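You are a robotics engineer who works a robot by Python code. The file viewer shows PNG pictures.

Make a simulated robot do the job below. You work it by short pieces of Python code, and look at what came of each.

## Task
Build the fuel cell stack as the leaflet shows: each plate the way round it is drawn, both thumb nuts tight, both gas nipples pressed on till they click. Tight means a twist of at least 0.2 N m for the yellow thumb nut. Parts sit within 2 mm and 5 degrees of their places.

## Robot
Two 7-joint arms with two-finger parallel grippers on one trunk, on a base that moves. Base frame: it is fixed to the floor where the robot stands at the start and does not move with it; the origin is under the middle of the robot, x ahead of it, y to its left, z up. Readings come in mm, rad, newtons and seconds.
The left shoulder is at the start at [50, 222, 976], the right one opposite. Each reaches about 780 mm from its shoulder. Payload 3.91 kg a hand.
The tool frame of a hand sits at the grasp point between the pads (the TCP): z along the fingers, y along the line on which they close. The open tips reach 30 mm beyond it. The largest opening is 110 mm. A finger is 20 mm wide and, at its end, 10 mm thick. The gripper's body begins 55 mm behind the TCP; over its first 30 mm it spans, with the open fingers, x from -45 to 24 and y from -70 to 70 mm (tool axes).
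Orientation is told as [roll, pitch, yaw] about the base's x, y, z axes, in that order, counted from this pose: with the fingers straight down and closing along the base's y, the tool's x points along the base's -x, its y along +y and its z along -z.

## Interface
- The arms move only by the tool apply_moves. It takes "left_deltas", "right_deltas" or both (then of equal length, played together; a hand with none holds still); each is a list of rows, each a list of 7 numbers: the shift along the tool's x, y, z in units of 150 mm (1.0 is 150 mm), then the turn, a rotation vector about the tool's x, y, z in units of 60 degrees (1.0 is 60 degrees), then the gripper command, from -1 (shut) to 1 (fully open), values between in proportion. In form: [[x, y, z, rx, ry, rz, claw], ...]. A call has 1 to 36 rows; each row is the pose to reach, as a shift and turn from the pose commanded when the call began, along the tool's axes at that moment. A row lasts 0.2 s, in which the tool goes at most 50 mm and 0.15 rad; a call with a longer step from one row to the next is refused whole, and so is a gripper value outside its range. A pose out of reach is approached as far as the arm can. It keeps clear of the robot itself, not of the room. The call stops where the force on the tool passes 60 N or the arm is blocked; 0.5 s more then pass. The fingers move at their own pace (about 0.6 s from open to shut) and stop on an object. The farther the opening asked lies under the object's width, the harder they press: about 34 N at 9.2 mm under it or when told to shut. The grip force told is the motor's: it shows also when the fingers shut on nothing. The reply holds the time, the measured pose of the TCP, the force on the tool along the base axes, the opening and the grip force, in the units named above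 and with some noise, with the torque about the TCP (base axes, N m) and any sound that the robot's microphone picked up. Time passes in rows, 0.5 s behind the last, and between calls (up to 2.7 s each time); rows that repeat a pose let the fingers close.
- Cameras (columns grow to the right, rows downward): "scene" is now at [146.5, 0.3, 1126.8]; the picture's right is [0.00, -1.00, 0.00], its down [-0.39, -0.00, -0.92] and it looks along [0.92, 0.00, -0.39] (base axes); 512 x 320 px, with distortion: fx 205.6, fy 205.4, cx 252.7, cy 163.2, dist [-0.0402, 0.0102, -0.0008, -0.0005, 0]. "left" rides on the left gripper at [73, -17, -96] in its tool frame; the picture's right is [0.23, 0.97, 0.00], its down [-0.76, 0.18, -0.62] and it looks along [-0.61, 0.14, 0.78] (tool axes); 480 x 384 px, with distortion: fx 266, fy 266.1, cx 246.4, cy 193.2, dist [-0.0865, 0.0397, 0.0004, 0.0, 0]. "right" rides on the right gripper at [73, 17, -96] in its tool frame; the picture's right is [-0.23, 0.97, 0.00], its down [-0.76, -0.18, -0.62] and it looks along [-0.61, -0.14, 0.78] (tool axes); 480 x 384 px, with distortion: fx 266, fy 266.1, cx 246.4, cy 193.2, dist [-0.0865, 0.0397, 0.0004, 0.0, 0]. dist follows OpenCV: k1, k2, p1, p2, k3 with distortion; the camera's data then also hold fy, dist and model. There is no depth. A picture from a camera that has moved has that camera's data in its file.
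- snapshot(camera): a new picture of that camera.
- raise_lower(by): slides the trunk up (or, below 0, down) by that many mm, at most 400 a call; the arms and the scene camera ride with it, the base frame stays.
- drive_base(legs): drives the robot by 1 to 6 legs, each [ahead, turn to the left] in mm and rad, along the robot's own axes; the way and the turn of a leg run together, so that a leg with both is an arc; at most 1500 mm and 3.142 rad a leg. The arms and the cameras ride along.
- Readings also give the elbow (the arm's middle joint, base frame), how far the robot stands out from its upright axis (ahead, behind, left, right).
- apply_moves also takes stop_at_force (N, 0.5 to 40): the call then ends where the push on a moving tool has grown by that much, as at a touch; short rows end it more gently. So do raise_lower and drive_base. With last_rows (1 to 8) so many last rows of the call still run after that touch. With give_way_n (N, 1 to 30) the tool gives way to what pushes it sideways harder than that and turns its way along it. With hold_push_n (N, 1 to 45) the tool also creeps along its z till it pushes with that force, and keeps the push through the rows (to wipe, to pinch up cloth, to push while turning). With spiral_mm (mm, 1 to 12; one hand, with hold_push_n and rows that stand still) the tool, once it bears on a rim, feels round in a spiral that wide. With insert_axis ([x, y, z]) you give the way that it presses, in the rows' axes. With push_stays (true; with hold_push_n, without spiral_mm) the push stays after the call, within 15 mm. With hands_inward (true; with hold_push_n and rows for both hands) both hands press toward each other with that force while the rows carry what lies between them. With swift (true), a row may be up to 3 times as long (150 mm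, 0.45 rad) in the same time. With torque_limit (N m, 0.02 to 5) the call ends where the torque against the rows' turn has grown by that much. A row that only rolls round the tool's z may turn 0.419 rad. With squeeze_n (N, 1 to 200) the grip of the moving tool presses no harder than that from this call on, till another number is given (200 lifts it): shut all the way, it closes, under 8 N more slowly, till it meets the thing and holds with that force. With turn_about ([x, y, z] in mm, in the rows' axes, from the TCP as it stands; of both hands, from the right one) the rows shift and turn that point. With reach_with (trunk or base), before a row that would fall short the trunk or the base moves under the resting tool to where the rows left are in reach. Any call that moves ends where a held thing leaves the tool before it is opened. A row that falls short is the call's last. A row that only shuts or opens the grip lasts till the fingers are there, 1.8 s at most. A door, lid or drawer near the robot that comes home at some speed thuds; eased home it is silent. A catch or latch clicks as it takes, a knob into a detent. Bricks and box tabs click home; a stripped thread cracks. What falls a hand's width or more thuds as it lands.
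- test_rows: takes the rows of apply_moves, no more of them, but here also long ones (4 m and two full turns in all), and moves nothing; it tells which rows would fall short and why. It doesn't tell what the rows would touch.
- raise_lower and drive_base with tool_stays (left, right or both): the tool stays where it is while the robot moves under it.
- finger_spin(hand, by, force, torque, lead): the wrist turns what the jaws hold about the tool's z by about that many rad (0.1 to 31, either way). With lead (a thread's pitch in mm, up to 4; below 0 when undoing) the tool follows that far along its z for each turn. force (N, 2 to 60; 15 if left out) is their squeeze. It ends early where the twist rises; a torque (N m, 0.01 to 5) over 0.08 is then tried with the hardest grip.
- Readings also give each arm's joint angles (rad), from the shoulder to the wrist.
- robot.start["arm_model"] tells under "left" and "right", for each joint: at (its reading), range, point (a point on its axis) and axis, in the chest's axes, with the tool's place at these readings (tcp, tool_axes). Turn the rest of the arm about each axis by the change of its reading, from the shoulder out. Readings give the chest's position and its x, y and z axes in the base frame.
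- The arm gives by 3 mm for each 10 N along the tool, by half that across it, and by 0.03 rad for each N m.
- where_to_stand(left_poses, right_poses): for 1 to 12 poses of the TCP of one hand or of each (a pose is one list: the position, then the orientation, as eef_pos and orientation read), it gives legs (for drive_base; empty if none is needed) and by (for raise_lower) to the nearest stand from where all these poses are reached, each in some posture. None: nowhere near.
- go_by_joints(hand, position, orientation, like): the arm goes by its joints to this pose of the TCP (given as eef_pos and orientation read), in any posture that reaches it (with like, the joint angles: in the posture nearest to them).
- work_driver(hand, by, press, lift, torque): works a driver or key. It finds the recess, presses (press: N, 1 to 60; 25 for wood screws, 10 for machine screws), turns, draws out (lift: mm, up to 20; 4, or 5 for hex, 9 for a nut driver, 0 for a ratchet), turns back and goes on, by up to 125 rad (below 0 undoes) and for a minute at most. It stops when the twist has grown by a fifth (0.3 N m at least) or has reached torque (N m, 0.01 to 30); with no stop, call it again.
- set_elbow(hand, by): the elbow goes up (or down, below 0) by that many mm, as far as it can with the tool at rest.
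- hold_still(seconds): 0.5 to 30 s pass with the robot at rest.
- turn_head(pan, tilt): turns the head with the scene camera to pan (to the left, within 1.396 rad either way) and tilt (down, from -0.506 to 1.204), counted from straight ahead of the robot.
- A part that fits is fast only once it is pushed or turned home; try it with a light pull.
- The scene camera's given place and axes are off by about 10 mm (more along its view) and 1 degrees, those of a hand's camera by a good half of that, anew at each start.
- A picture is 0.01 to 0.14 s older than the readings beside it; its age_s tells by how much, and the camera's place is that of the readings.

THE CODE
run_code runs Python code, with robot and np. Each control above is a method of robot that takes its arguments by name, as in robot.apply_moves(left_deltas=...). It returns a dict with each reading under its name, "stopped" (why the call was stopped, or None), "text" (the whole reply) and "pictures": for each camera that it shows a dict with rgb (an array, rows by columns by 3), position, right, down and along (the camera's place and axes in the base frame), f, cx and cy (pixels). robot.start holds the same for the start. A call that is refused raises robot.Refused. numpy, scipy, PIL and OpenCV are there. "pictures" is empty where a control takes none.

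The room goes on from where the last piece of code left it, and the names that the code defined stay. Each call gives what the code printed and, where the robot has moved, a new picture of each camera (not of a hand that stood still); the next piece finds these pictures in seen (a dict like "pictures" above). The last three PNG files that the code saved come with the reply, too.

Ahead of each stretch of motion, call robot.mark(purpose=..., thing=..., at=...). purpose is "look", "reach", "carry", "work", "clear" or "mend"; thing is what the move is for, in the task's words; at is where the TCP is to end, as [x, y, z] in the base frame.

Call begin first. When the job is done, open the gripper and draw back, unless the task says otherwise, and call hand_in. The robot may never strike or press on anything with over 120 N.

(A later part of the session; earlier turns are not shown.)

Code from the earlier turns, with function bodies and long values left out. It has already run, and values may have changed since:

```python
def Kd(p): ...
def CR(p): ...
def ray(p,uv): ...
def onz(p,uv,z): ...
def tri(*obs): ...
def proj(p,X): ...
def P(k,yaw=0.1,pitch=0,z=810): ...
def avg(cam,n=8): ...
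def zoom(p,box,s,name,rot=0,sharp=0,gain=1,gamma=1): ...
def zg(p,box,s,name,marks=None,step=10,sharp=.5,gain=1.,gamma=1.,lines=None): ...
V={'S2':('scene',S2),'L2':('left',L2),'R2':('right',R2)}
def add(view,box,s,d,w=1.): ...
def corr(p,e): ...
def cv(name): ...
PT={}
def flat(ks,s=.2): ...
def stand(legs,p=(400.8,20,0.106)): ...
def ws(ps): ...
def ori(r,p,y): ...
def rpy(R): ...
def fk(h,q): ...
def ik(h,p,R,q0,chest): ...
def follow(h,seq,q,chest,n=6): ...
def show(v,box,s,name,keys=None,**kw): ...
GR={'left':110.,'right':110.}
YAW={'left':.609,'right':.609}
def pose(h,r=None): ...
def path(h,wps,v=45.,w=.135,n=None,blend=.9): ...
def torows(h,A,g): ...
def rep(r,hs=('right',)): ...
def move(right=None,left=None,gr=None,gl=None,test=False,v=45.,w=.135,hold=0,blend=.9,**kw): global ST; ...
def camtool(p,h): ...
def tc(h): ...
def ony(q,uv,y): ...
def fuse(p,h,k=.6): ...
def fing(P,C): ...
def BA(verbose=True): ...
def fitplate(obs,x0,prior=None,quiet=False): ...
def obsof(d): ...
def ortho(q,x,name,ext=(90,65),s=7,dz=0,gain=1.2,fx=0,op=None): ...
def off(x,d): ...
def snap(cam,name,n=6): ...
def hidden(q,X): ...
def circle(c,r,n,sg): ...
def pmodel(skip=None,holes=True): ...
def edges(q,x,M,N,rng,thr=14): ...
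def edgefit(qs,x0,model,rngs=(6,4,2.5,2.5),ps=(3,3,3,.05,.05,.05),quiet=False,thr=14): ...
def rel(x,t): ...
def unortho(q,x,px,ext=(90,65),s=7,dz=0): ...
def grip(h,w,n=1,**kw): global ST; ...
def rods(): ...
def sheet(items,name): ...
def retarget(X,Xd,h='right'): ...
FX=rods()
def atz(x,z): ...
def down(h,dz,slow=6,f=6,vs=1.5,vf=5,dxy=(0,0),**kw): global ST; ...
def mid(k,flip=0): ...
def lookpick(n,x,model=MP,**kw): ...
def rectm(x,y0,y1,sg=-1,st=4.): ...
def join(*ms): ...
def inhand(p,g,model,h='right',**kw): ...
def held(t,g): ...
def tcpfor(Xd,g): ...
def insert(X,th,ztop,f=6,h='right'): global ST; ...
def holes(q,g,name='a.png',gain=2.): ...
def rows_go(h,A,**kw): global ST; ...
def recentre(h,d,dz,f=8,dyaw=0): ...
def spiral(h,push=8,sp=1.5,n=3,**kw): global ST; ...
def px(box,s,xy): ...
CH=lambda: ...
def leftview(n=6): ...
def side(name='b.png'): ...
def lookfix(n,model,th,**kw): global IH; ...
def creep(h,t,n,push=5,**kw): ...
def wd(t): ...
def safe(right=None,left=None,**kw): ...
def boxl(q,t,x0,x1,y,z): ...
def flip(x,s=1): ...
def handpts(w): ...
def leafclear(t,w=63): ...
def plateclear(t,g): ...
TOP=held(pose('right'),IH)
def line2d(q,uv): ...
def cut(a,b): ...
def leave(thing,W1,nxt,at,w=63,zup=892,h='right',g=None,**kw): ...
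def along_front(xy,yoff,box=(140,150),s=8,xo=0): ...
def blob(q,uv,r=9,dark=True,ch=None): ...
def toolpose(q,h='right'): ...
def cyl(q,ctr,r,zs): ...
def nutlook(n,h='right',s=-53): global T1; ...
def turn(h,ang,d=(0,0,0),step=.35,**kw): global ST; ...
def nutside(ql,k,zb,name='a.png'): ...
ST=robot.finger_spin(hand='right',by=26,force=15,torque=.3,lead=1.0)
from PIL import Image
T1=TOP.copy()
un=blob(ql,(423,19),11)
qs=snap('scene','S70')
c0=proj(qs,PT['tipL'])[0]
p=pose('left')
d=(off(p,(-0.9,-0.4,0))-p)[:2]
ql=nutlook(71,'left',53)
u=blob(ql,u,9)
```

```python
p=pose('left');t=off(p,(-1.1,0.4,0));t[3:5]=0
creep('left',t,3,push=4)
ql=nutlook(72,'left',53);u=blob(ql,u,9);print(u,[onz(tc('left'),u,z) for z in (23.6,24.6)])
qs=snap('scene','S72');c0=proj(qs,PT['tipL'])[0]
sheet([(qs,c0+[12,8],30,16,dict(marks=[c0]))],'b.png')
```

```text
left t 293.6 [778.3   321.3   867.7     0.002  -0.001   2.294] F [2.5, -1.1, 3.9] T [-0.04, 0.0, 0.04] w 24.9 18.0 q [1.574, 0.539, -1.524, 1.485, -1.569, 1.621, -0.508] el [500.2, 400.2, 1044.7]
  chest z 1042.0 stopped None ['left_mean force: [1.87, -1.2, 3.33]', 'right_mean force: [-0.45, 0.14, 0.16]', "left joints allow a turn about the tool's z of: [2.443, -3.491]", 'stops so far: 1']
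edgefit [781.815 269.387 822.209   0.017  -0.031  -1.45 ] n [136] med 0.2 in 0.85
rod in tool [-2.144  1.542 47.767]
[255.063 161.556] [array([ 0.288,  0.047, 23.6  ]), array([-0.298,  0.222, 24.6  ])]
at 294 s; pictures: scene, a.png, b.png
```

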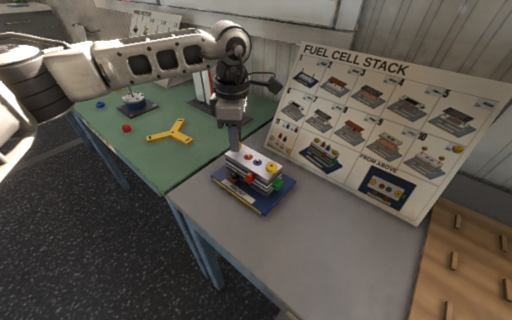

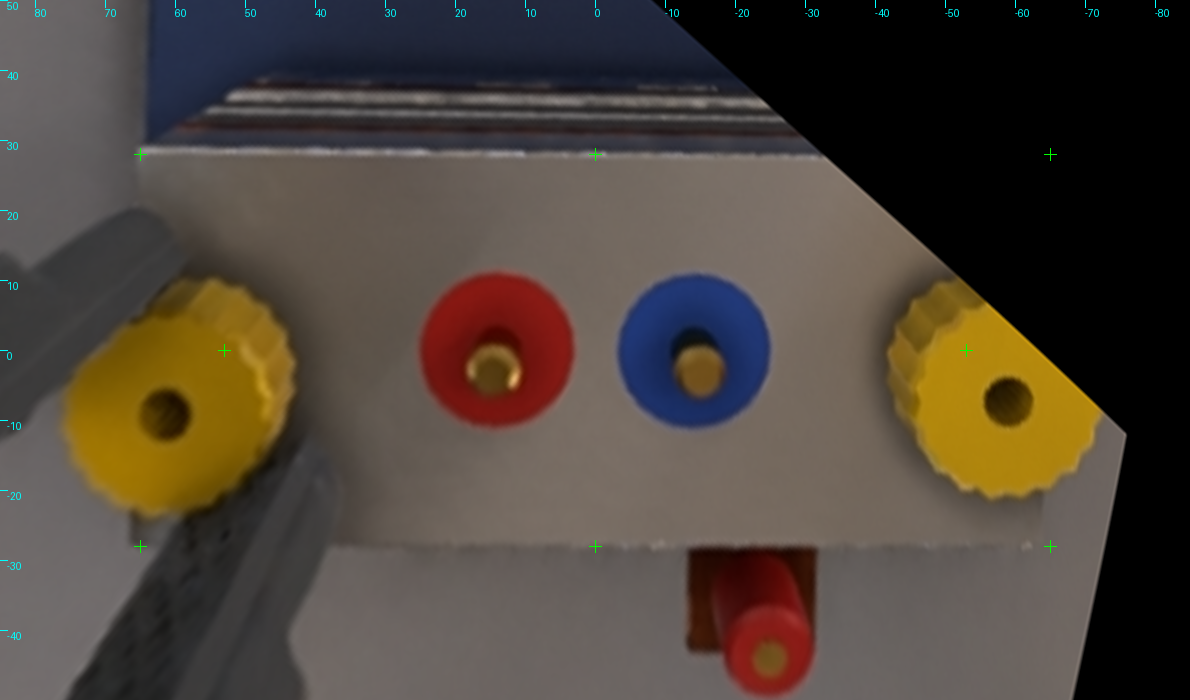

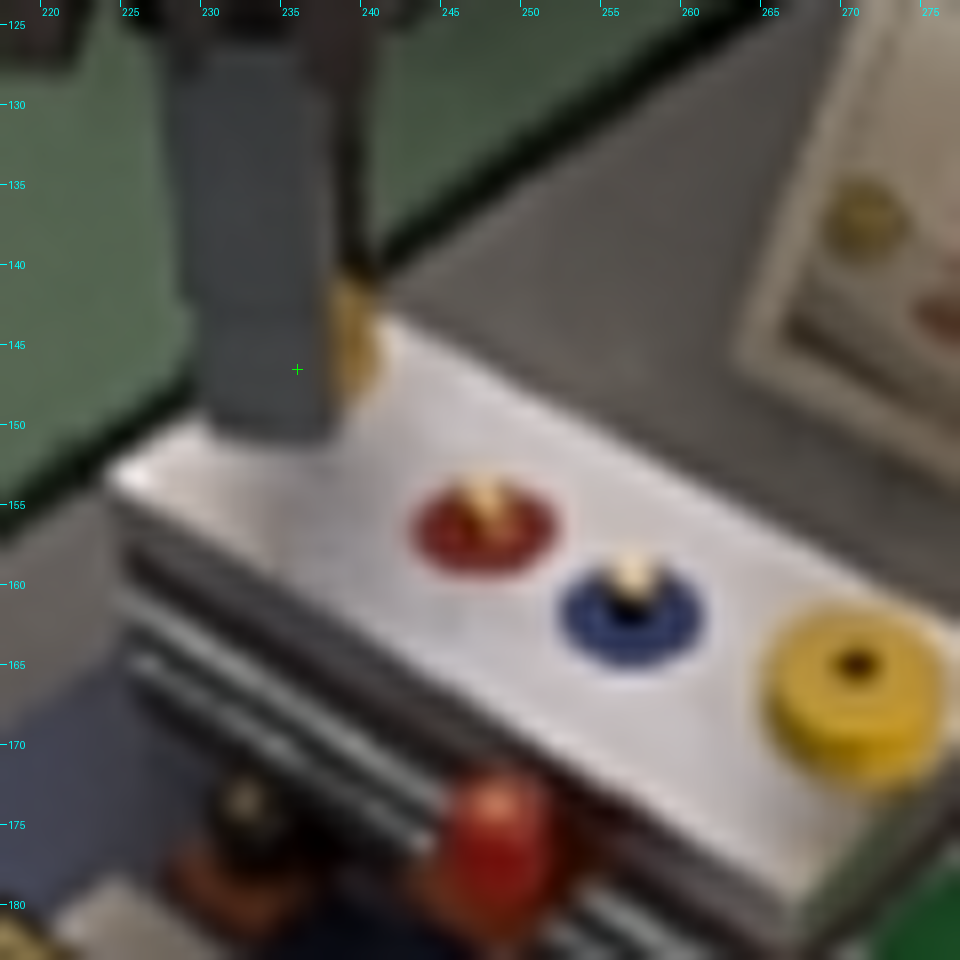

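```python
robot.mark(purpose='work',thing='yellow thumb nut',at=[778.5,321,862])
turn('left',2.3,d=(0.4,-0.15,0),hold_push_n=4,torque_limit=.15)
ql=snap('left','L73');u=blob(ql,u,9);print(u,[onz(tc('left'),u,z) for z in (23.6,24.6)])
zg(ql,(100,0,400,240),3,'a.png',marks=list(proj(ql,[PT['tipL'],off(TOP,(14,0,0))[:3],off(TOP,(-14,0,0))[:3]]))+[u])
```

```text
left t 295.9 [778.2   321.3   867.2    -0.003  -0.006  -0.004] F [1.7, -1.4, 3.2] T [0.03, -0.02, 0.04] w 24.9 18.0 q [1.56, 0.545, -1.504, 1.492, -1.583, 1.625, -2.806] el [498.3, 402.1, 1040.3]
  chest z 1042.0 stopped None ["left joints allow a turn about the tool's z of: [0.175, -5.76]", 'stops so far: 1']
[255.002 161.665] [array([ 0.211,  0.031, 23.6  ]), array([-0.376,  0.206, 24.6  ])]
at 296 s; pictures: scene, left, a.png
```

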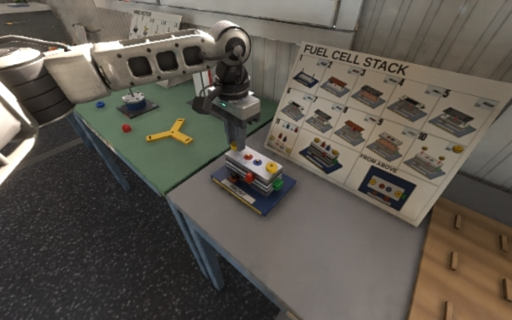

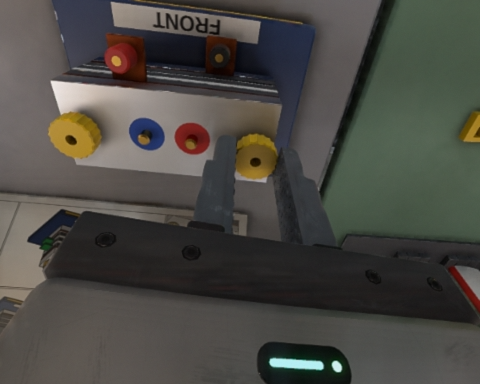

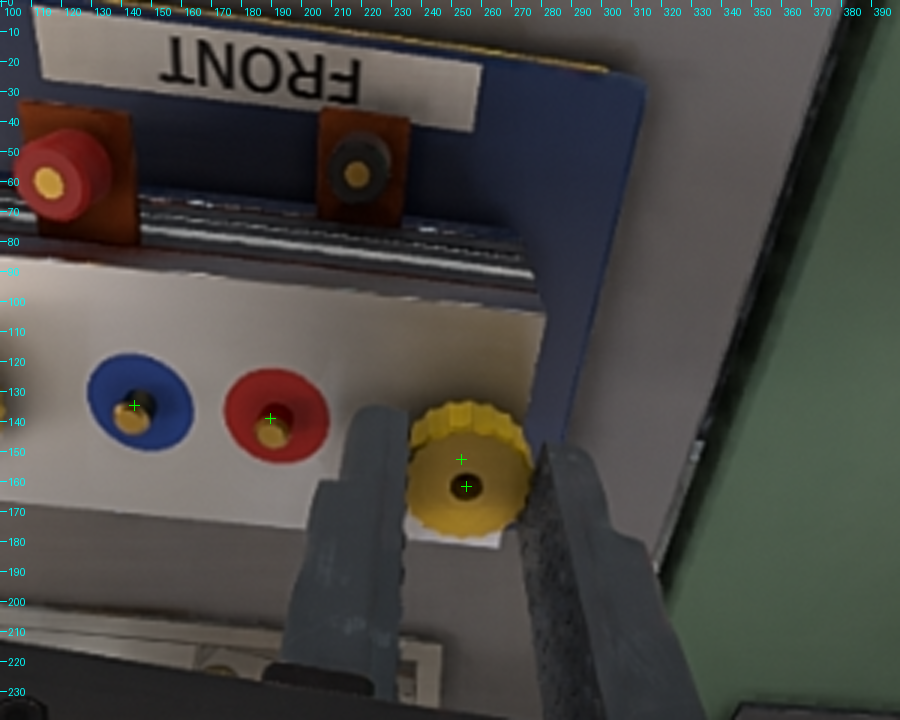

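```python
T1=TOP.copy();T1[:2]+=[-1,1.2]
ql=nutlook(74,'left',53)
un=blob(ql,(70.5,139.5),9);print(un)
for z in (15,16,17): print('R',z,rel(np.r_[onz(ql,un,T1[2]+z),0,0,0],np.r_[T1[:3],0,0,T1[5]])[:3])
for z in (20,21,22,24): print('L',z,rel(np.r_[onz(ql,u,T1[2]+z),0,0,0],np.r_[T1[:3],0,0,T1[5]])[:3])
qs=snap('scene','S74');c0=proj(qs,PT['tipL'])[0]
sheet([(qs,c0+[16,8],30,16,dict(marks=[c0]))],'b.png')
```

```text
edgefit [783.954 269.059 822.673  -0.014  -0.     -1.47 ] n [157] med 0.13 in 0.91
rod in tool [-0.667  0.348 45.013]
[ 70.627 139.663]
R 15 [-53.28    0.093 -15.   ]
R 16 [-52.593  -0.495 -16.   ]
R 17 [-51.906  -1.083 -17.   ]
L 20 [ 53.01   -0.162 -20.   ]
L 21 [ 52.901  -0.771 -21.   ]
L 22 [ 52.792  -1.379 -22.   ]
L 24 [ 52.574  -2.597 -24.   ]
at 296 s; pictures: a.png, b.png
```

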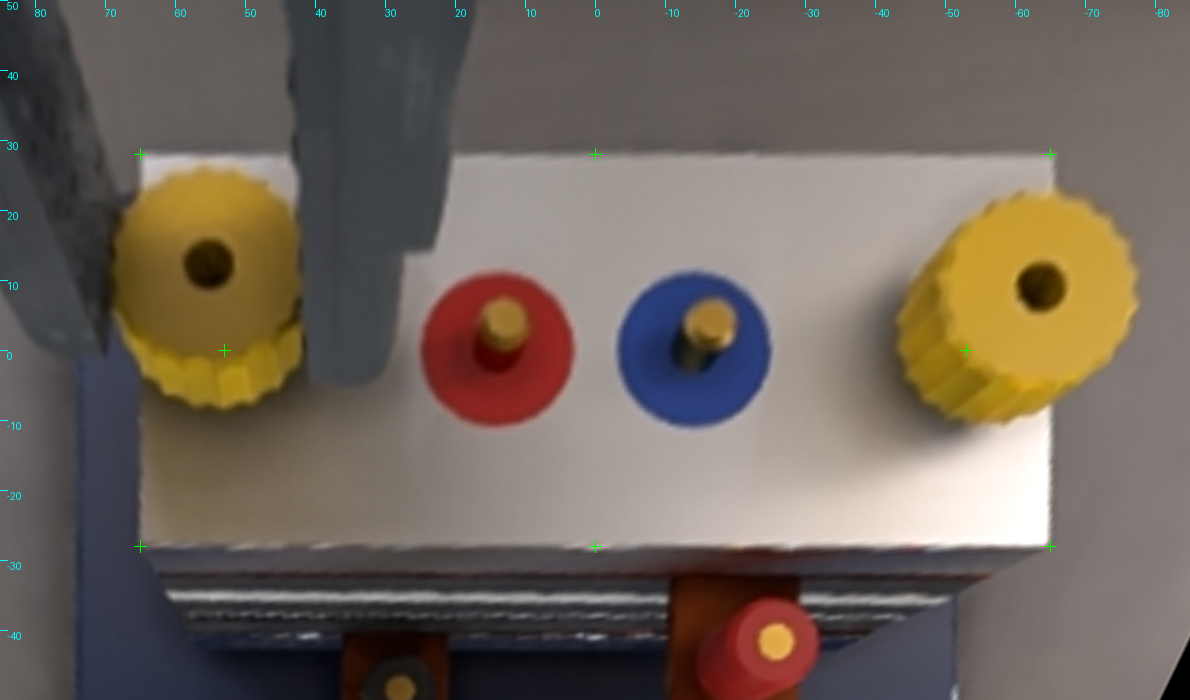

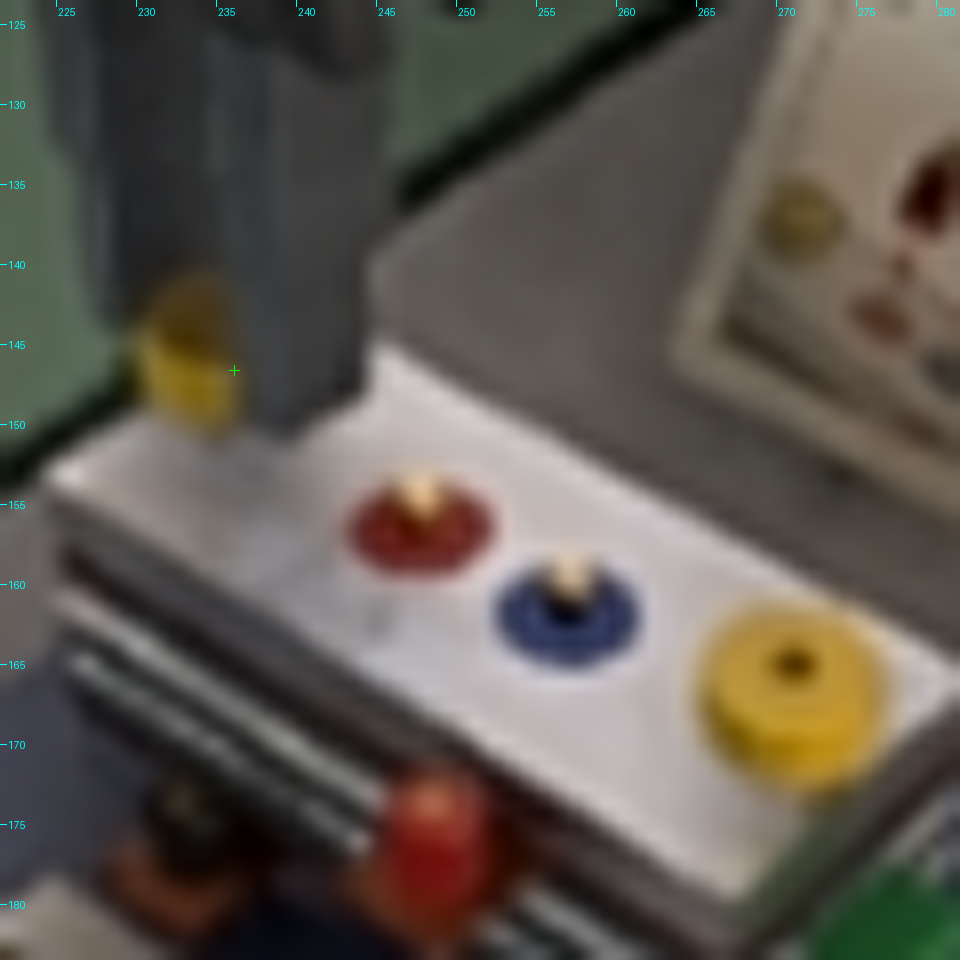

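```python
ST=robot.finger_spin(hand='left',by=31,force=15,torque=.3,lead=1.0);rep(ST,['left'])
GR['left']=ST['left_width'];YAW['left']=ST['left_orientation'][2] if ST['left_orientation'][2]>-1 else ST['left_orientation'][2]+2*np.pi
T1=TOP.copy();T1[:2]+=[-1,1.2]
ql=nutlook(75,'left',53)
qs=snap('scene','S75');c0=proj(qs,PT['tipL'])[0]
sheet([(qs,c0+[16,8],30,16,dict(marks=[c0]))],'b.png')
```

```text
left t 357.9 [779.1   321.5   865.6     0.017  -0.002   0.164] F [0.1, 0.4, -0.3] T [-0.03, -0.03, -0.04] w 38.6 0.0 q [1.489, 0.527, -1.408, 1.492, -1.667, 1.693, -2.632] el [502.2, 395.0, 1024.2]
  chest z 1042.0 stopped None ['left_mean force: [-0.1, -0.08, 0.03]', 'right_mean force: [0.2, -0.2, -0.02]', 'stops so far: 1', 'fingers rolled: 28.1', 'strokes: 10']
edgefit [784.645 269.929 822.783  -0.018  -0.001  -1.467] n [159] med 0.11 in 0.89
rod in tool [-0.348  0.337 42.251]
at 358 s; pictures: scene, left, a.png, b.png
```

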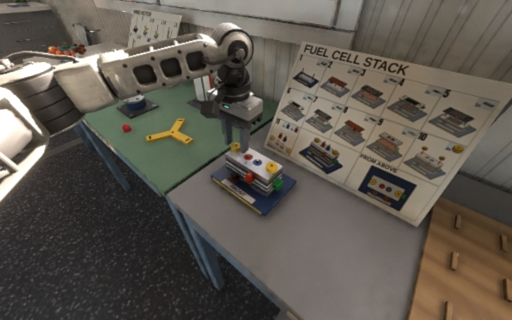

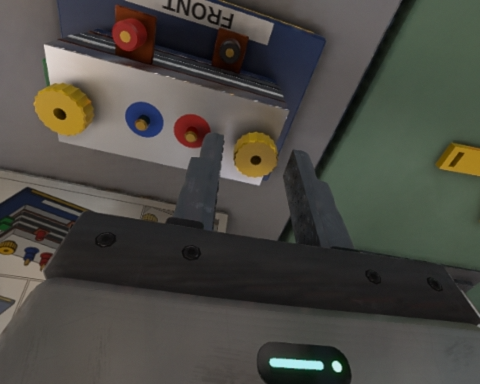

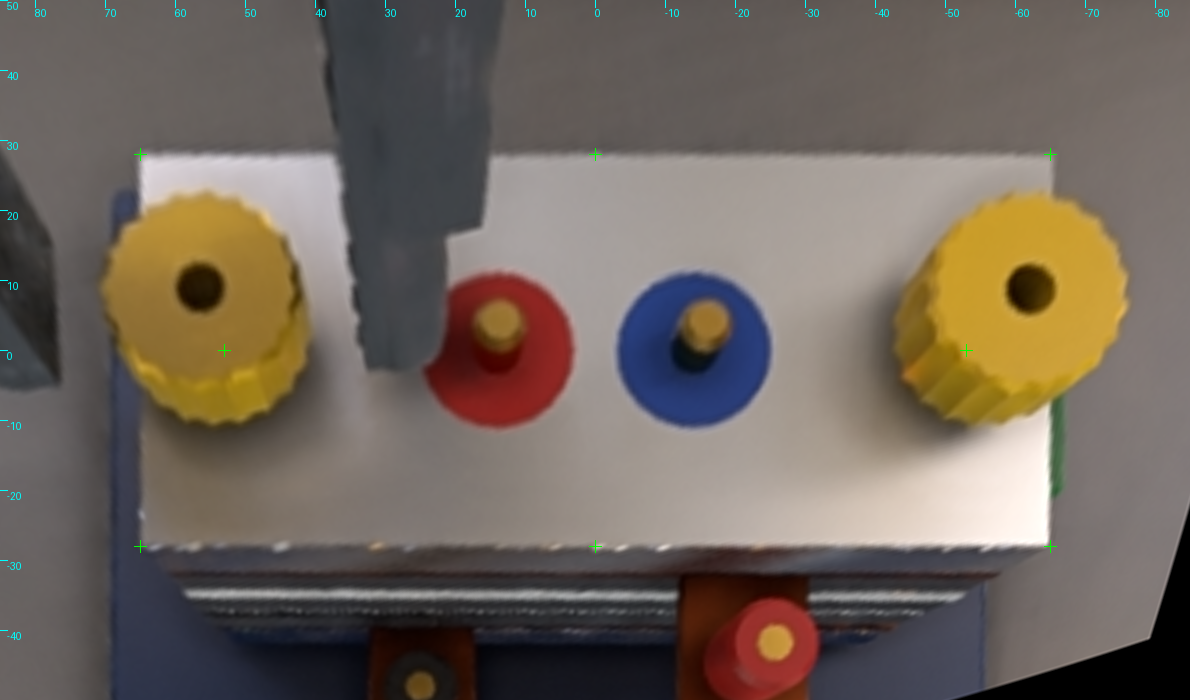

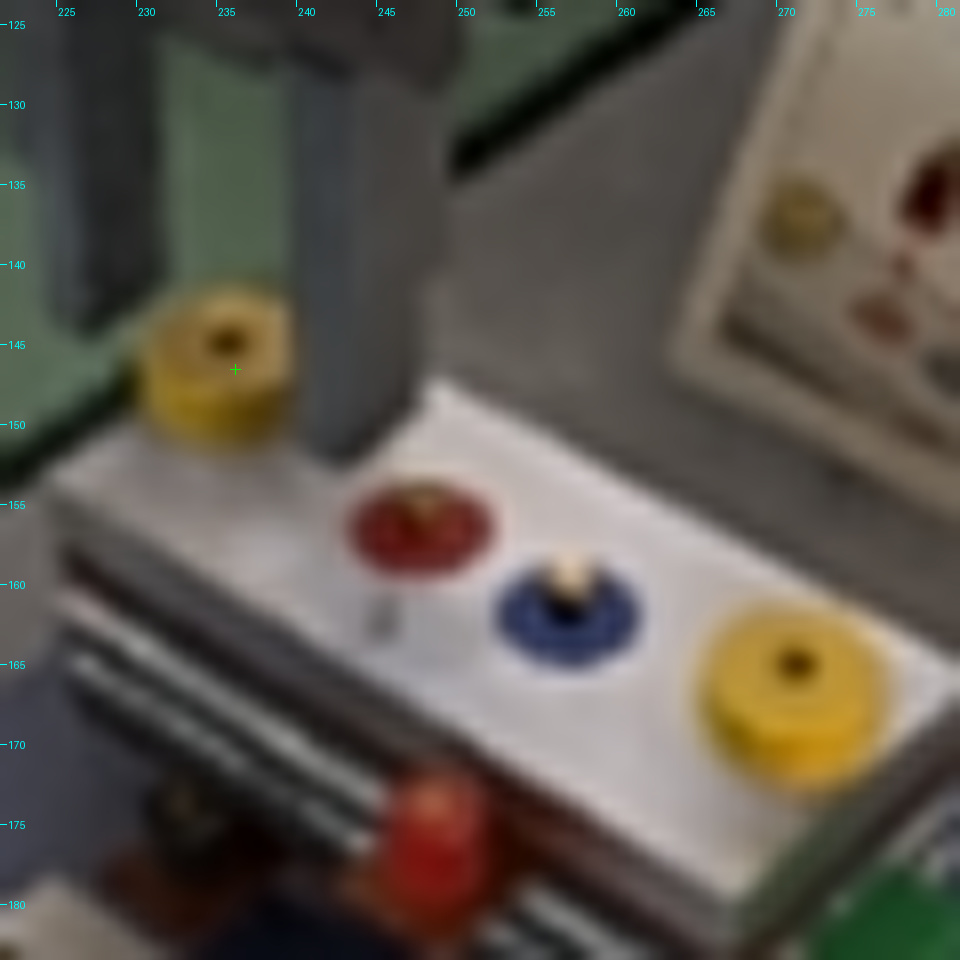

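```python
print(ST['text'][-200:])
u=blob(ql,(256,160),9);un=blob(ql,(60,114),9)
for z in (15,16): print('R',z,rel(np.r_[onz(ql,un,T1[2]+z),0,0,0],np.r_[T1[:3],0,0,T1[5]])[:3],'L',rel(np.r_[onz(ql,u,T1[2]+z),0,0,0],np.r_[T1[:3],0,0,T1[5]])[:3])
p=pose('left');t=atz(p,p[2]-4)
rows_go('left',[t])
ST=robot.finger_spin(hand='left',by=12,force=15,torque=.3,lead=1.0);rep(ST,['left'])
GR['left']=ST['left_width'];YAW['left']=ST['left_orientation'][2] if ST['left_orientation'][2]>-1 else ST['left_orientation'][2]+2*np.pi
T1=TOP.copy();T1[:2]+=[-1,1.2]
ql=nutlook(76,'left',53)
qs=snap('scene','S76');c0=proj(qs,PT['tipL'])[0]
sheet([(qs,c0+[16,8],30,16,dict(marks=[c0]))],'b.png')
```

```text
93.0]
chest position: [446.6, -74.8, 1042.0]
chest axes: [[0.8206, 0.5715, 0.0], [-0.5715, 0.8206, 0.0], [0.0, 0.0, 1.0]]
head pan, tilt: [0.199, 0.75]
stops so far: 1
fingers rolled: 28.1
strokes: 10
R 15 [-53.327   0.122 -15.   ] L [ 52.956   0.249 -15.   ]
R 16 [-52.744  -0.445 -16.   ] L [ 52.729  -0.319 -16.   ]
left t 358.4 [779.2   320.8   860.6     0.017  -0.002   0.166] F [-0.8, -0.5, 0.8] T [0.01, 0.0, -0.01] w 38.6 0.0 q [1.482, 0.527, -1.412, 1.492, -1.672, 1.686, -2.63] el [505.1, 397.1, 1022.0]
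  chest z 1042.0 stopped None ["left joints allow a turn about the tool's z of: [0.349, -5.585]", 'stops so far: 1']
left t 385.2 [778.7   321.2   860.6    -0.003   0.01   -2.212] F [-1.2, 0.6, -0.1] T [0.01, 0.0, -0.01] w 38.6 0.1 q [1.384, 0.515, -1.267, 1.497, -1.763, 1.766, 1.258] el [505.3, 393.1, 997.7]
  chest z 1042.0 stopped the twist at the wrist rose to the torque asked for ['left_mean force: [0.3, 0.25, 0.17]', 'right_mean force: [-0.03, -0.09, 0.26]', 'stops so far: 1', 'fingers rolled: 4.363', 'strokes: 5']
edgefit [782.817 267.826 822.931  -0.      0.     -1.466] n [59] med 0.08 in 0.88
rod in tool [-1.764  0.204 38.182]
at 385 s; pictures: scene, left, a.png, b.png
```

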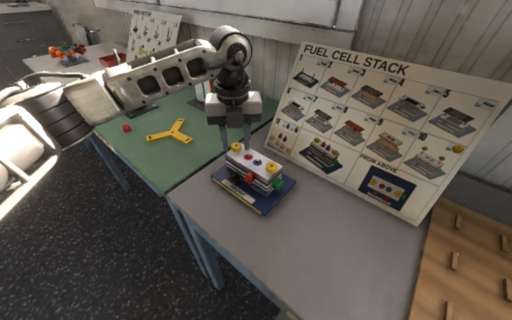

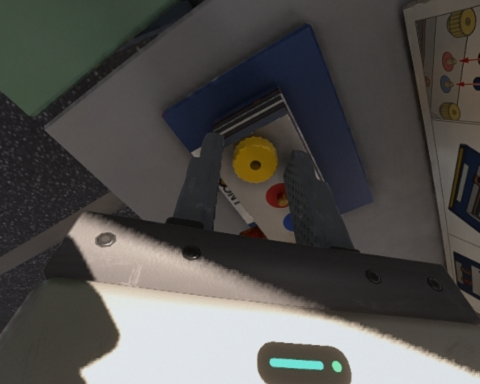

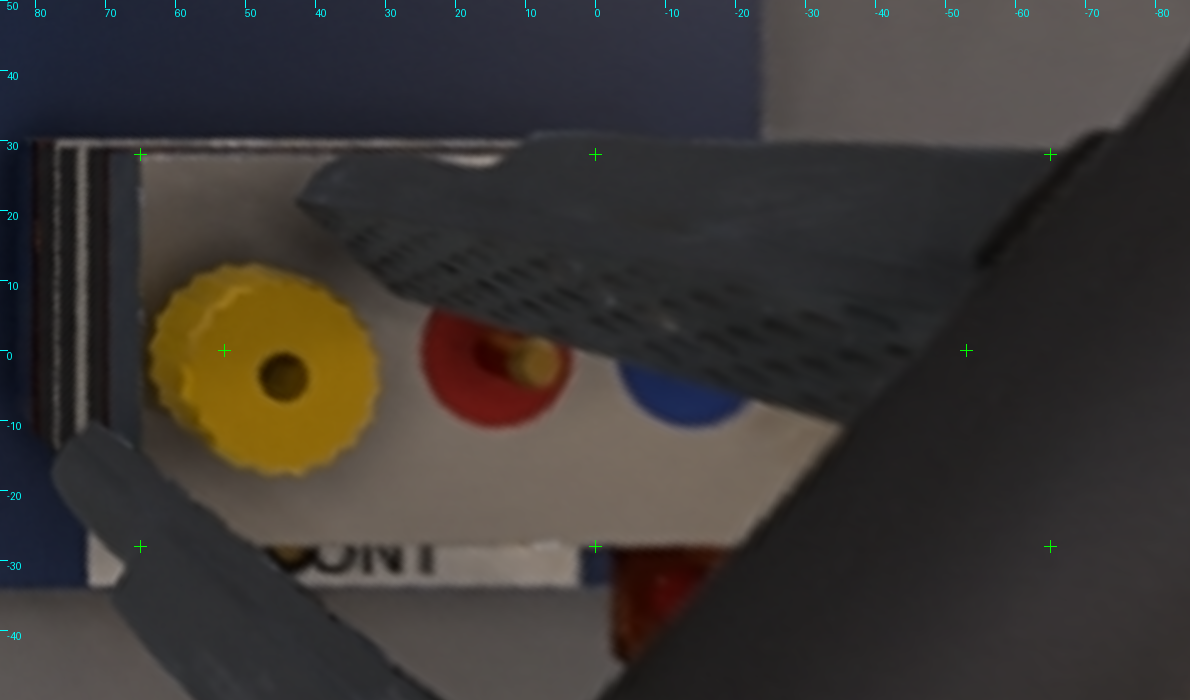

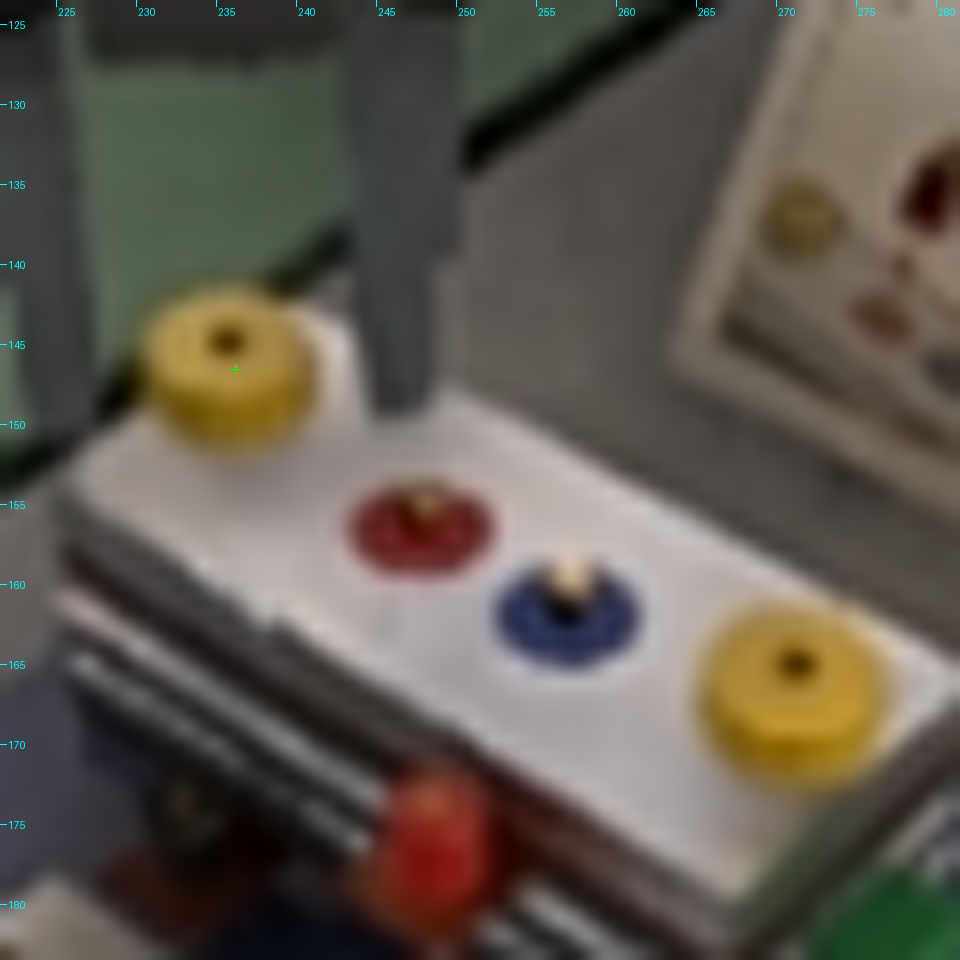

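```python
qr=snap('right','R77',10);tp=toolpose(qr);print(tp)
ur=blob(qr,(237,136),6.5,dark=False,ch=(0,1,0));ub=blob(qr,(220.7,71.8),7.5,dark=False,ch=(0,1,0));print(ur,ub)
for z in (779,781,783,785): print(z,onz(qr,ur,z),onz(qr,ub,z))
def nip(q,u,zt=781,z0=754.5):
    c=onz(q,u,zt);return cyl(q,c,2.5,(zt,))+cyl(q,c,7.5,(z0,zt-8.5))
sheet([(qr,(237,124),22,13,dict(gain=2.2)),(qr,(222,64),22,13,dict(gain=2.2))],'a.png')
sheet([(qr,(237,124),22,13,dict(gain=2.2,lines=nip(qr,ur))),(qr,(222,64),22,13,dict(gain=2.2,lines=nip(qr,ub)))],'b.png')
it=[]
for n in ['R4','R5','R6','R7','R23','R25','R39','R41','R44','R55','L65']:
    if n in V:
        q=cv(n);c=proj(q,atz((PT['blue']+PT['red'])/2,768))[0];print(n,c,np.linalg.norm(q['position']-PT['red']).round(0),q['position'].round(0))
```

```text
[1083.545 -295.     834.558    0.      -0.005   -1.206]
[237.565 137.159] [221.257  73.311]
779 [1081.478 -296.77   779.   ] [1069.034 -260.743  779.   ]
781 [1081.426 -295.757  781.   ] [1069.152 -260.221  781.   ]
783 [1081.374 -294.744  783.   ] [1069.269 -259.699  783.   ]
785 [1081.323 -293.731  785.   ] [1069.387 -259.177  785.   ]
R4 [340.307 126.545] 202.0 [ 992. -223.  942.]
R5 [367.201 174.592] 179.0 [ 979. -198.  886.]
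R6 [325.014 136.384] 160.0 [1016. -226.  905.]
R7 [334.945 157.426] 143.0 [1015. -227.  883.]
R23 [ 48.803 275.186] 400.0 [ 785. -536.  890.]
R25 [ 54.034 270.101] 397.0 [ 789. -533.  897.]
R39 [ 92.431 224.79 ] 301.0 [ 893. -115.  923.]
R41 [ 72.719 237.612] 285.0 [ 901. -106.  885.]
R44 [409.235 226.784] 237.0 [ 924. -404.  915.]
R55 [ 11.304 122.024] 211.0 [1067. -130.  908.]
L65 [  7.059 142.045] 827.0 [506. 288. 865.]
at 385 s; pictures: a.png, b.png
```

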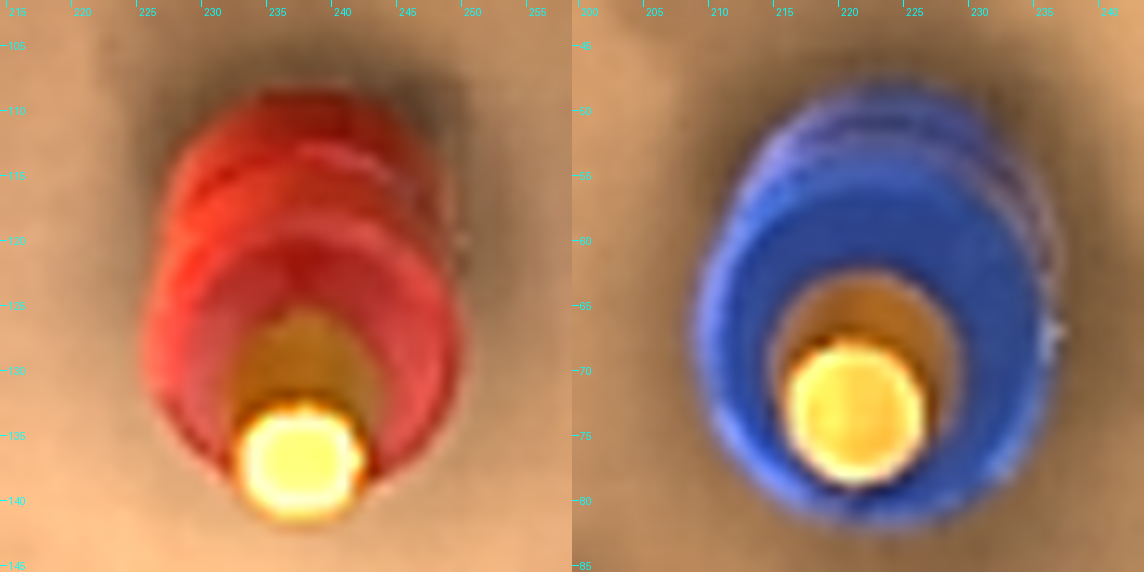

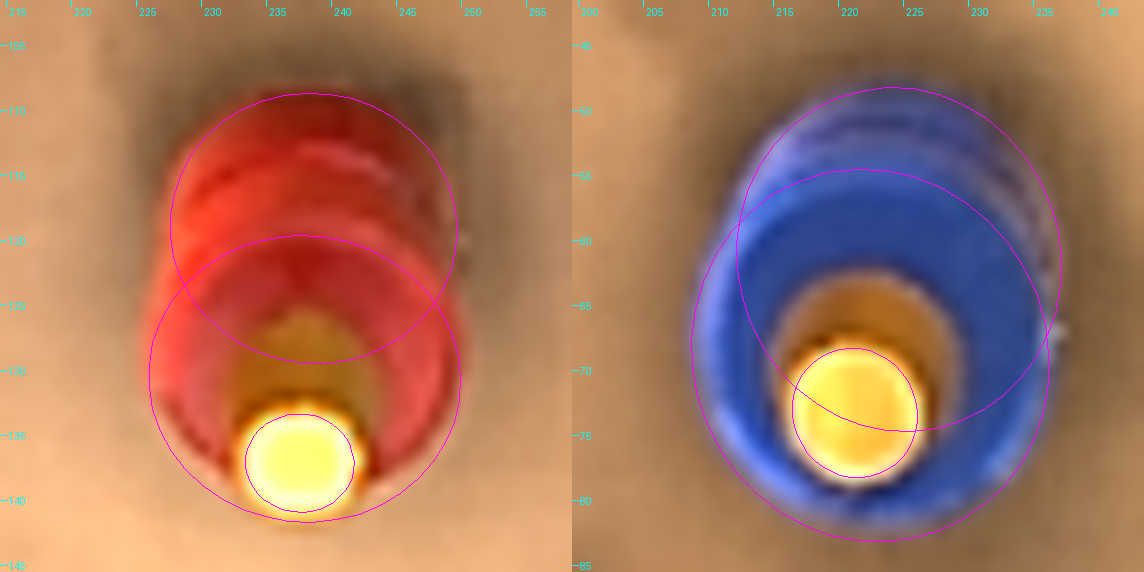

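```python
def nipl(q,c,z0=754.5): return cyl(q,c,2.6,(z0+26.5,))+cyl(q,c,7.5,(z0,z0+16))
RED=onz(qr,ur,781);BLUE=onz(qr,ub,781)
it=[];it2=[]
for n in ['R7','R5','R44']:
    q=cv(n);c=proj(q,atz(RED,768))[0];it.append((q,c,28,7,dict(gain=2.)));c=proj(q,atz(BLUE,768))[0];it2.append((q,c,28,7,dict(gain=2.,lines=nipl(q,BLUE))))
sheet(it,'a.png');sheet(it2,'b.png')
l65=cv('L65');c=proj(l65,off(TOP,(0,0,-4))[:3])[0]
sheet([(l65,c,24,12,dict(gain=1.5)),(l65,c,24,12,dict(gain=1.5,lines=cyl(l65,off(TOP,(14,0,0)),3.5,(823.7,831.7))+cyl(l65,off(TOP,(-14,0,0)),3.5,(823.7,831.7))))],'c.png');Image.open('c.png').rotate(180).save('c.png')
```

```text
at 385 s; pictures: a.png, b.png, c.png
```

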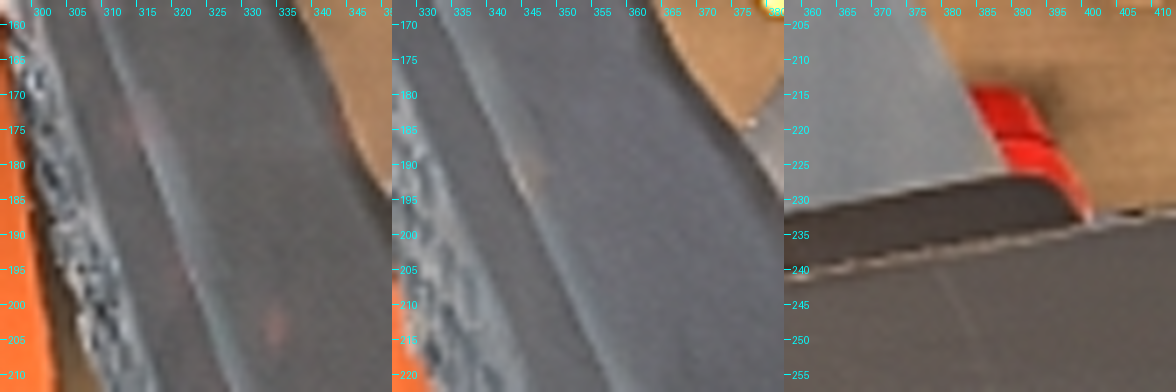

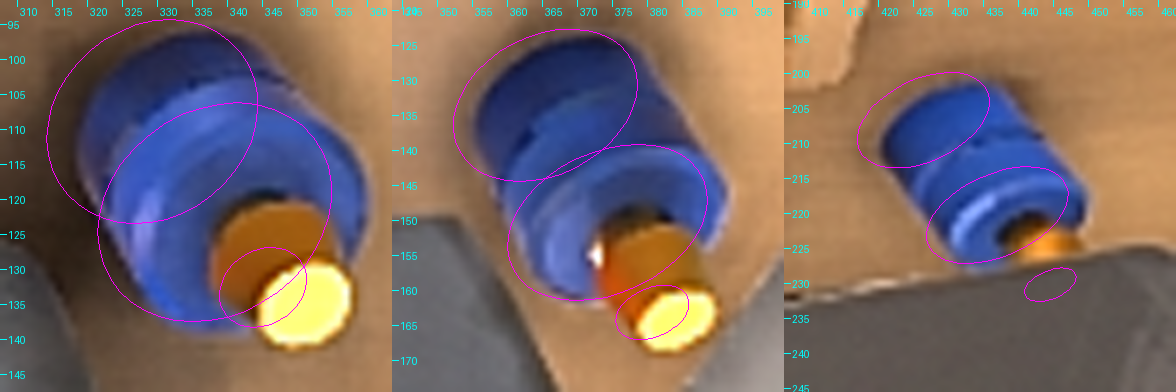

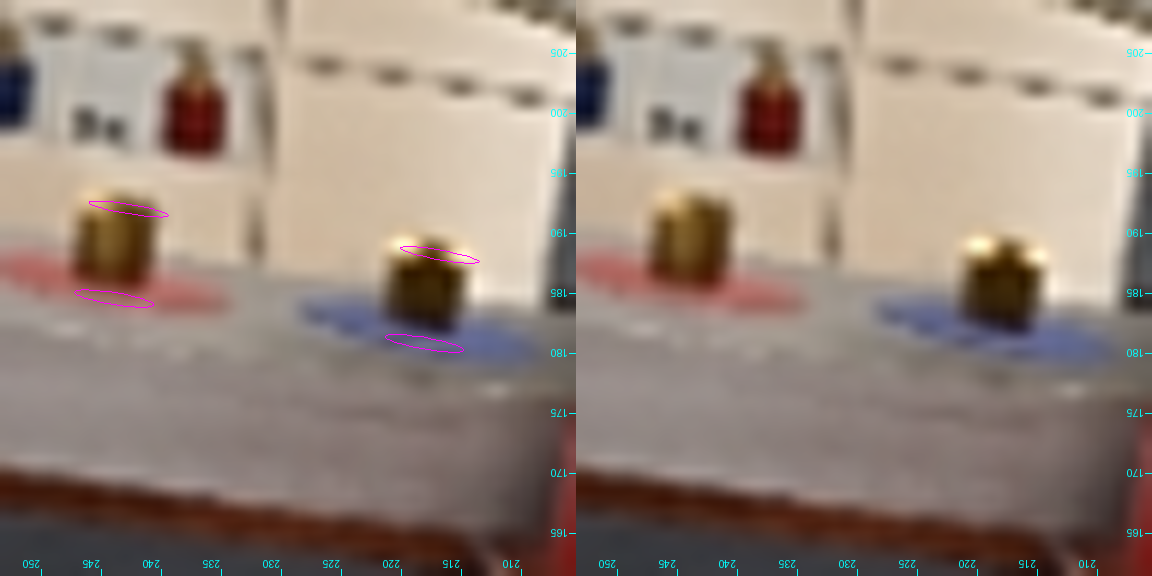

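```python
G=np.r_[RED[:2],791.5,0,0,-1.21];G=off(G,(0.7,0.1,0))
for uv,z in (((199,96),754.5),((200,109),761)): print(onz(qr,uv,z),rel(np.r_[onz(qr,uv,z),0,0,0],G)[:3])
print(G,rel(np.r_[BLUE,0,0,0],G)[:3])
p=pose('left');print(p)
WL=[atz(p,905),[640,430,915,0,0,3.4]]
move(left=WL,right=[G],test=True,blend=.5);print(path('left',WL,blend=.5).round(1))
```

```text
[1054.294 -282.911  754.5  ] [ 20.897 -20.951  37.   ]
[1055.999 -288.966  761.   ] [ 14.63  -21.493  30.5  ]
[1081.273 -295.067  791.5      0.       0.      -1.21 ] [36.881  0.961 10.5  ]
[778.7   321.2   860.6    -0.003   0.01    4.071]
8 rows every row is in reach
[[778.  321.8 876.3  -0.    0.    4.1]
 [767.1 330.3 902.5  -0.    0.    4. ]
 [742.7 349.5 907.6  -0.    0.    3.9]
 [718.2 368.6 909.4  -0.    0.    3.8]
 [693.8 387.8 911.1  -0.    0.    3.7]
 [669.3 407.  912.9  -0.    0.    3.5]
 [649.8 422.3 914.3  -0.    0.    3.4]
 [640.  430.  915.    0.    0.    3.4]]
at 385 s; pictures: scene
```

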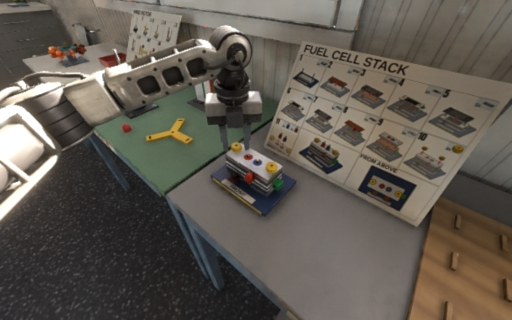

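```python
robot.mark(purpose='reach',thing='red gas nipple (the left hand draws back)',at=G[:3].tolist())
move(left=WL,right=[G],gr=(28,0),blend=.5)
qr=snap('right','R78');tp=toolpose(qr);print(tp)
ur=blob(qr,proj(qr,RED)[0],8,dark=False,ch=(0,1,0));ub=blob(qr,proj(qr,BLUE)[0],10,dark=False,ch=(0,1,0));print(ur,ub)
for z in (779,781,783): print(z,onz(qr,ur,z),rel(np.r_[onz(qr,ur,z),0,0,0],tp)[:3],onz(qr,ub,z))
zg(qr,(170,50,320,220),6,'a.png',gain=1.6,lines=nipl(qr,onz(qr,ur,781))+nipl(qr,onz(qr,ub,781)))
```

```text
right t 387.3 [1081.3   -296.1    789.6     -0.001   -0.004   -1.206] F [1.0, -0.9, -1.0] T [0.02, -0.01, 0.02] w 27.9 0.1 q [1.272, 1.421, -1.426, 1.388, -1.59, 1.414, -1.361] el [833.6, -432.6, 1028.8]
left t 387.3 [638.5 430.3 917.1   0.    0.    3.4] F [0.1, 0.7, 0.3] T [0.0, 0.02, -0.03] w 38.6 0.0 q [1.525, 1.037, -1.3, 1.735, -1.559, 1.803, 0.346] el [356.4, 430.7, 1040.8]
  chest z 1041.7 stopped None ["left joints allow a turn about the tool's z of: [3.316, -2.618]", "right joints allow a turn about the tool's z of: [4.363, -1.571]", 'stops so far: 1']
[1081.626 -296.014  789.997   -0.001   -0.004   -1.206]
[239.849 180.773] [217.492 104.052]
779 [1081.843 -297.798  779.   ] [-1.701 -0.423 11.004] [1069.073 -261.899  779.   ]
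781 [1081.727 -296.344  781.   ] [-0.309 -0.015  8.998] [1069.207 -261.147  781.   ]
783 [1081.61 -294.89  783.  ] [1.083 0.394 6.992] [1069.34  -260.395  783.   ]
at 387 s; pictures: scene, right, left, a.png
```

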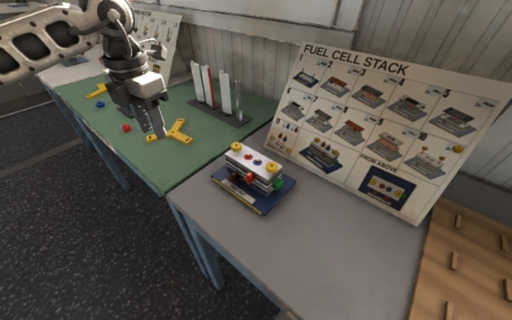

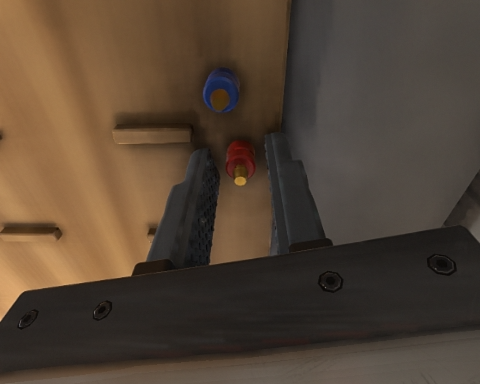

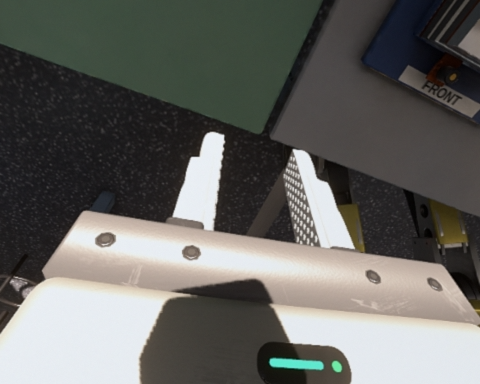

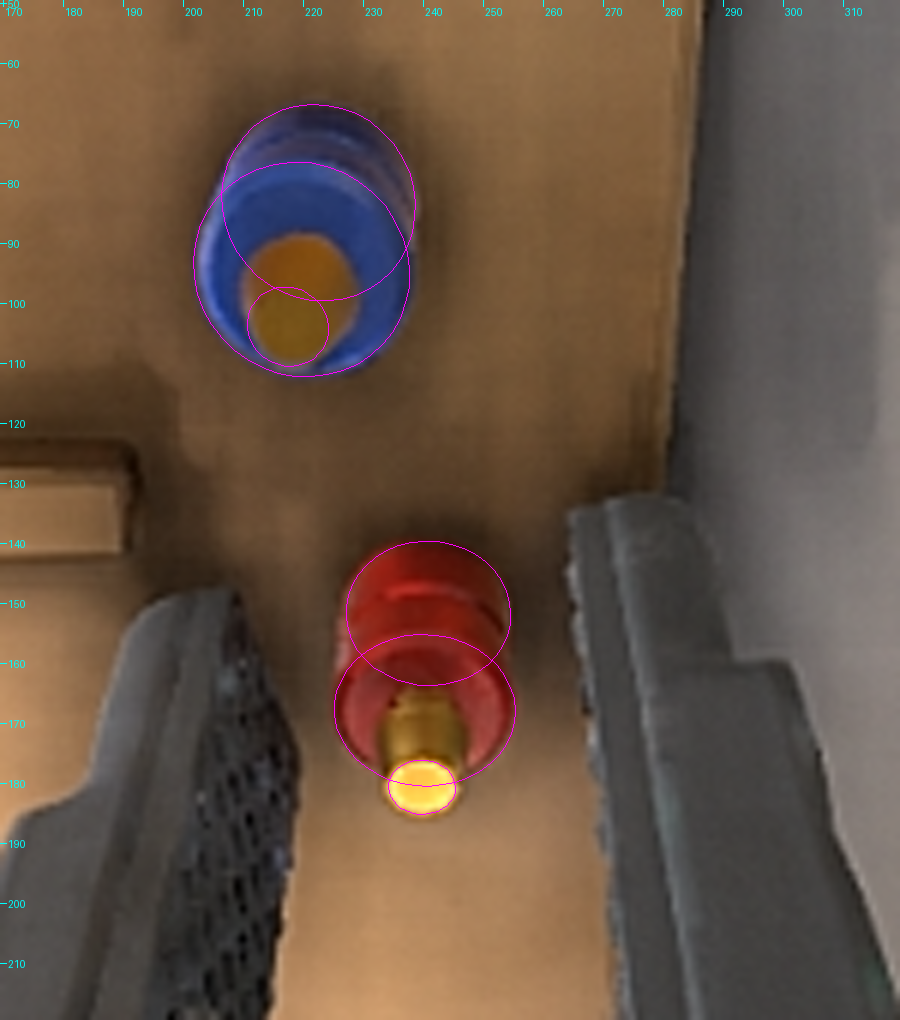

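```python
BLUE=(BLUE+onz(qr,ub,781))/2
ST=robot.apply_moves(right_deltas=[[0,0,-1.2/150,0,0,0,28/55-1],[0,0,-1.2/150,0,0,0,-1]]);GR['right']=0;rep(ST,['right'])
qr=snap('right','R79');ur=blob(qr,ur,8,dark=False,ch=(0,1,0));tp=toolpose(qr);print(ur,tp,rel(np.r_[onz(qr,ur,781),0,0,0],tp)[:3])
zg(qr,(200,120,280,200),10,'b.png',gain=1.6,lines=nipl(qr,onz(qr,ur,781)))
if 11<ST['right_width']<17 and ST['right_gripper_force']>15:
    PR=off(TOP,(14,0,0));robot.mark(purpose='carry',thing='red gas nipple',at=[float(PR[0]),float(PR[1]),861])
    p=pose('right')
    safe(right=[atz(p,860),[990,-250,885,0,0,-1.25],[860,-130,898,0,0,-1.3],[800,60,902,0,0,-1.4],[783.5,272,900,0,0,-1.467],atz(PR,879)],blend=.6)
    T1=TOP.copy();qr=nutlook(80,'right',14);ur=blob(qr,ur,8,dark=False,ch=(0,1,0));print(ur)
    zg(qr,(200,110,280,200),10,'c.png',gain=1.6,lines=cyl(qr,off(T1,(14,0,0)),3.5,(T1[2],T1[2]+7)))
```

```text
right t 387.9 [1080.9   -295.3    791.6     -0.001   -0.004   -1.206] F [-0.4, -1.0, -0.1] T [0.0, 0.03, 0.0] w 13.7 33.9 q [1.272, 1.421, -1.424, 1.389, -1.59, 1.417, -1.361] el [833.6, -432.6, 1028.8]
  chest z 1041.7 stopped None ["right joints allow a turn about the tool's z of: [4.363, -1.571]", 'stops so far: 1']
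[239.563 180.755] [1081.509 -295.458  791.235   -0.001   -0.004   -1.206] [-1.13  -0.396 10.241]
right t 392.2 [785.8   281.9   884.3     0.007   0.006  -1.468] F [-1.1, 0.1, 0.5] T [0.01, -0.01, -0.04] w 13.7 33.9 q [1.576, -0.176, -1.452, 0.953, -1.641, 1.665, 0.061] el [808.0, -6.6, 1046.4]
  chest z 1041.9 stopped None ["right joints allow a turn about the tool's z of: [2.967, -2.967]", 'stops so far: 1']
edgefit [783.922 268.184 823.51    0.001   0.001  -1.467] n [82] med 0.15 in 0.8
rod in tool [-0.471 -3.757 60.29 ]
[238.174 196.026]
at 392 s; pictures: scene, right, b.png, a.png, c.png
```

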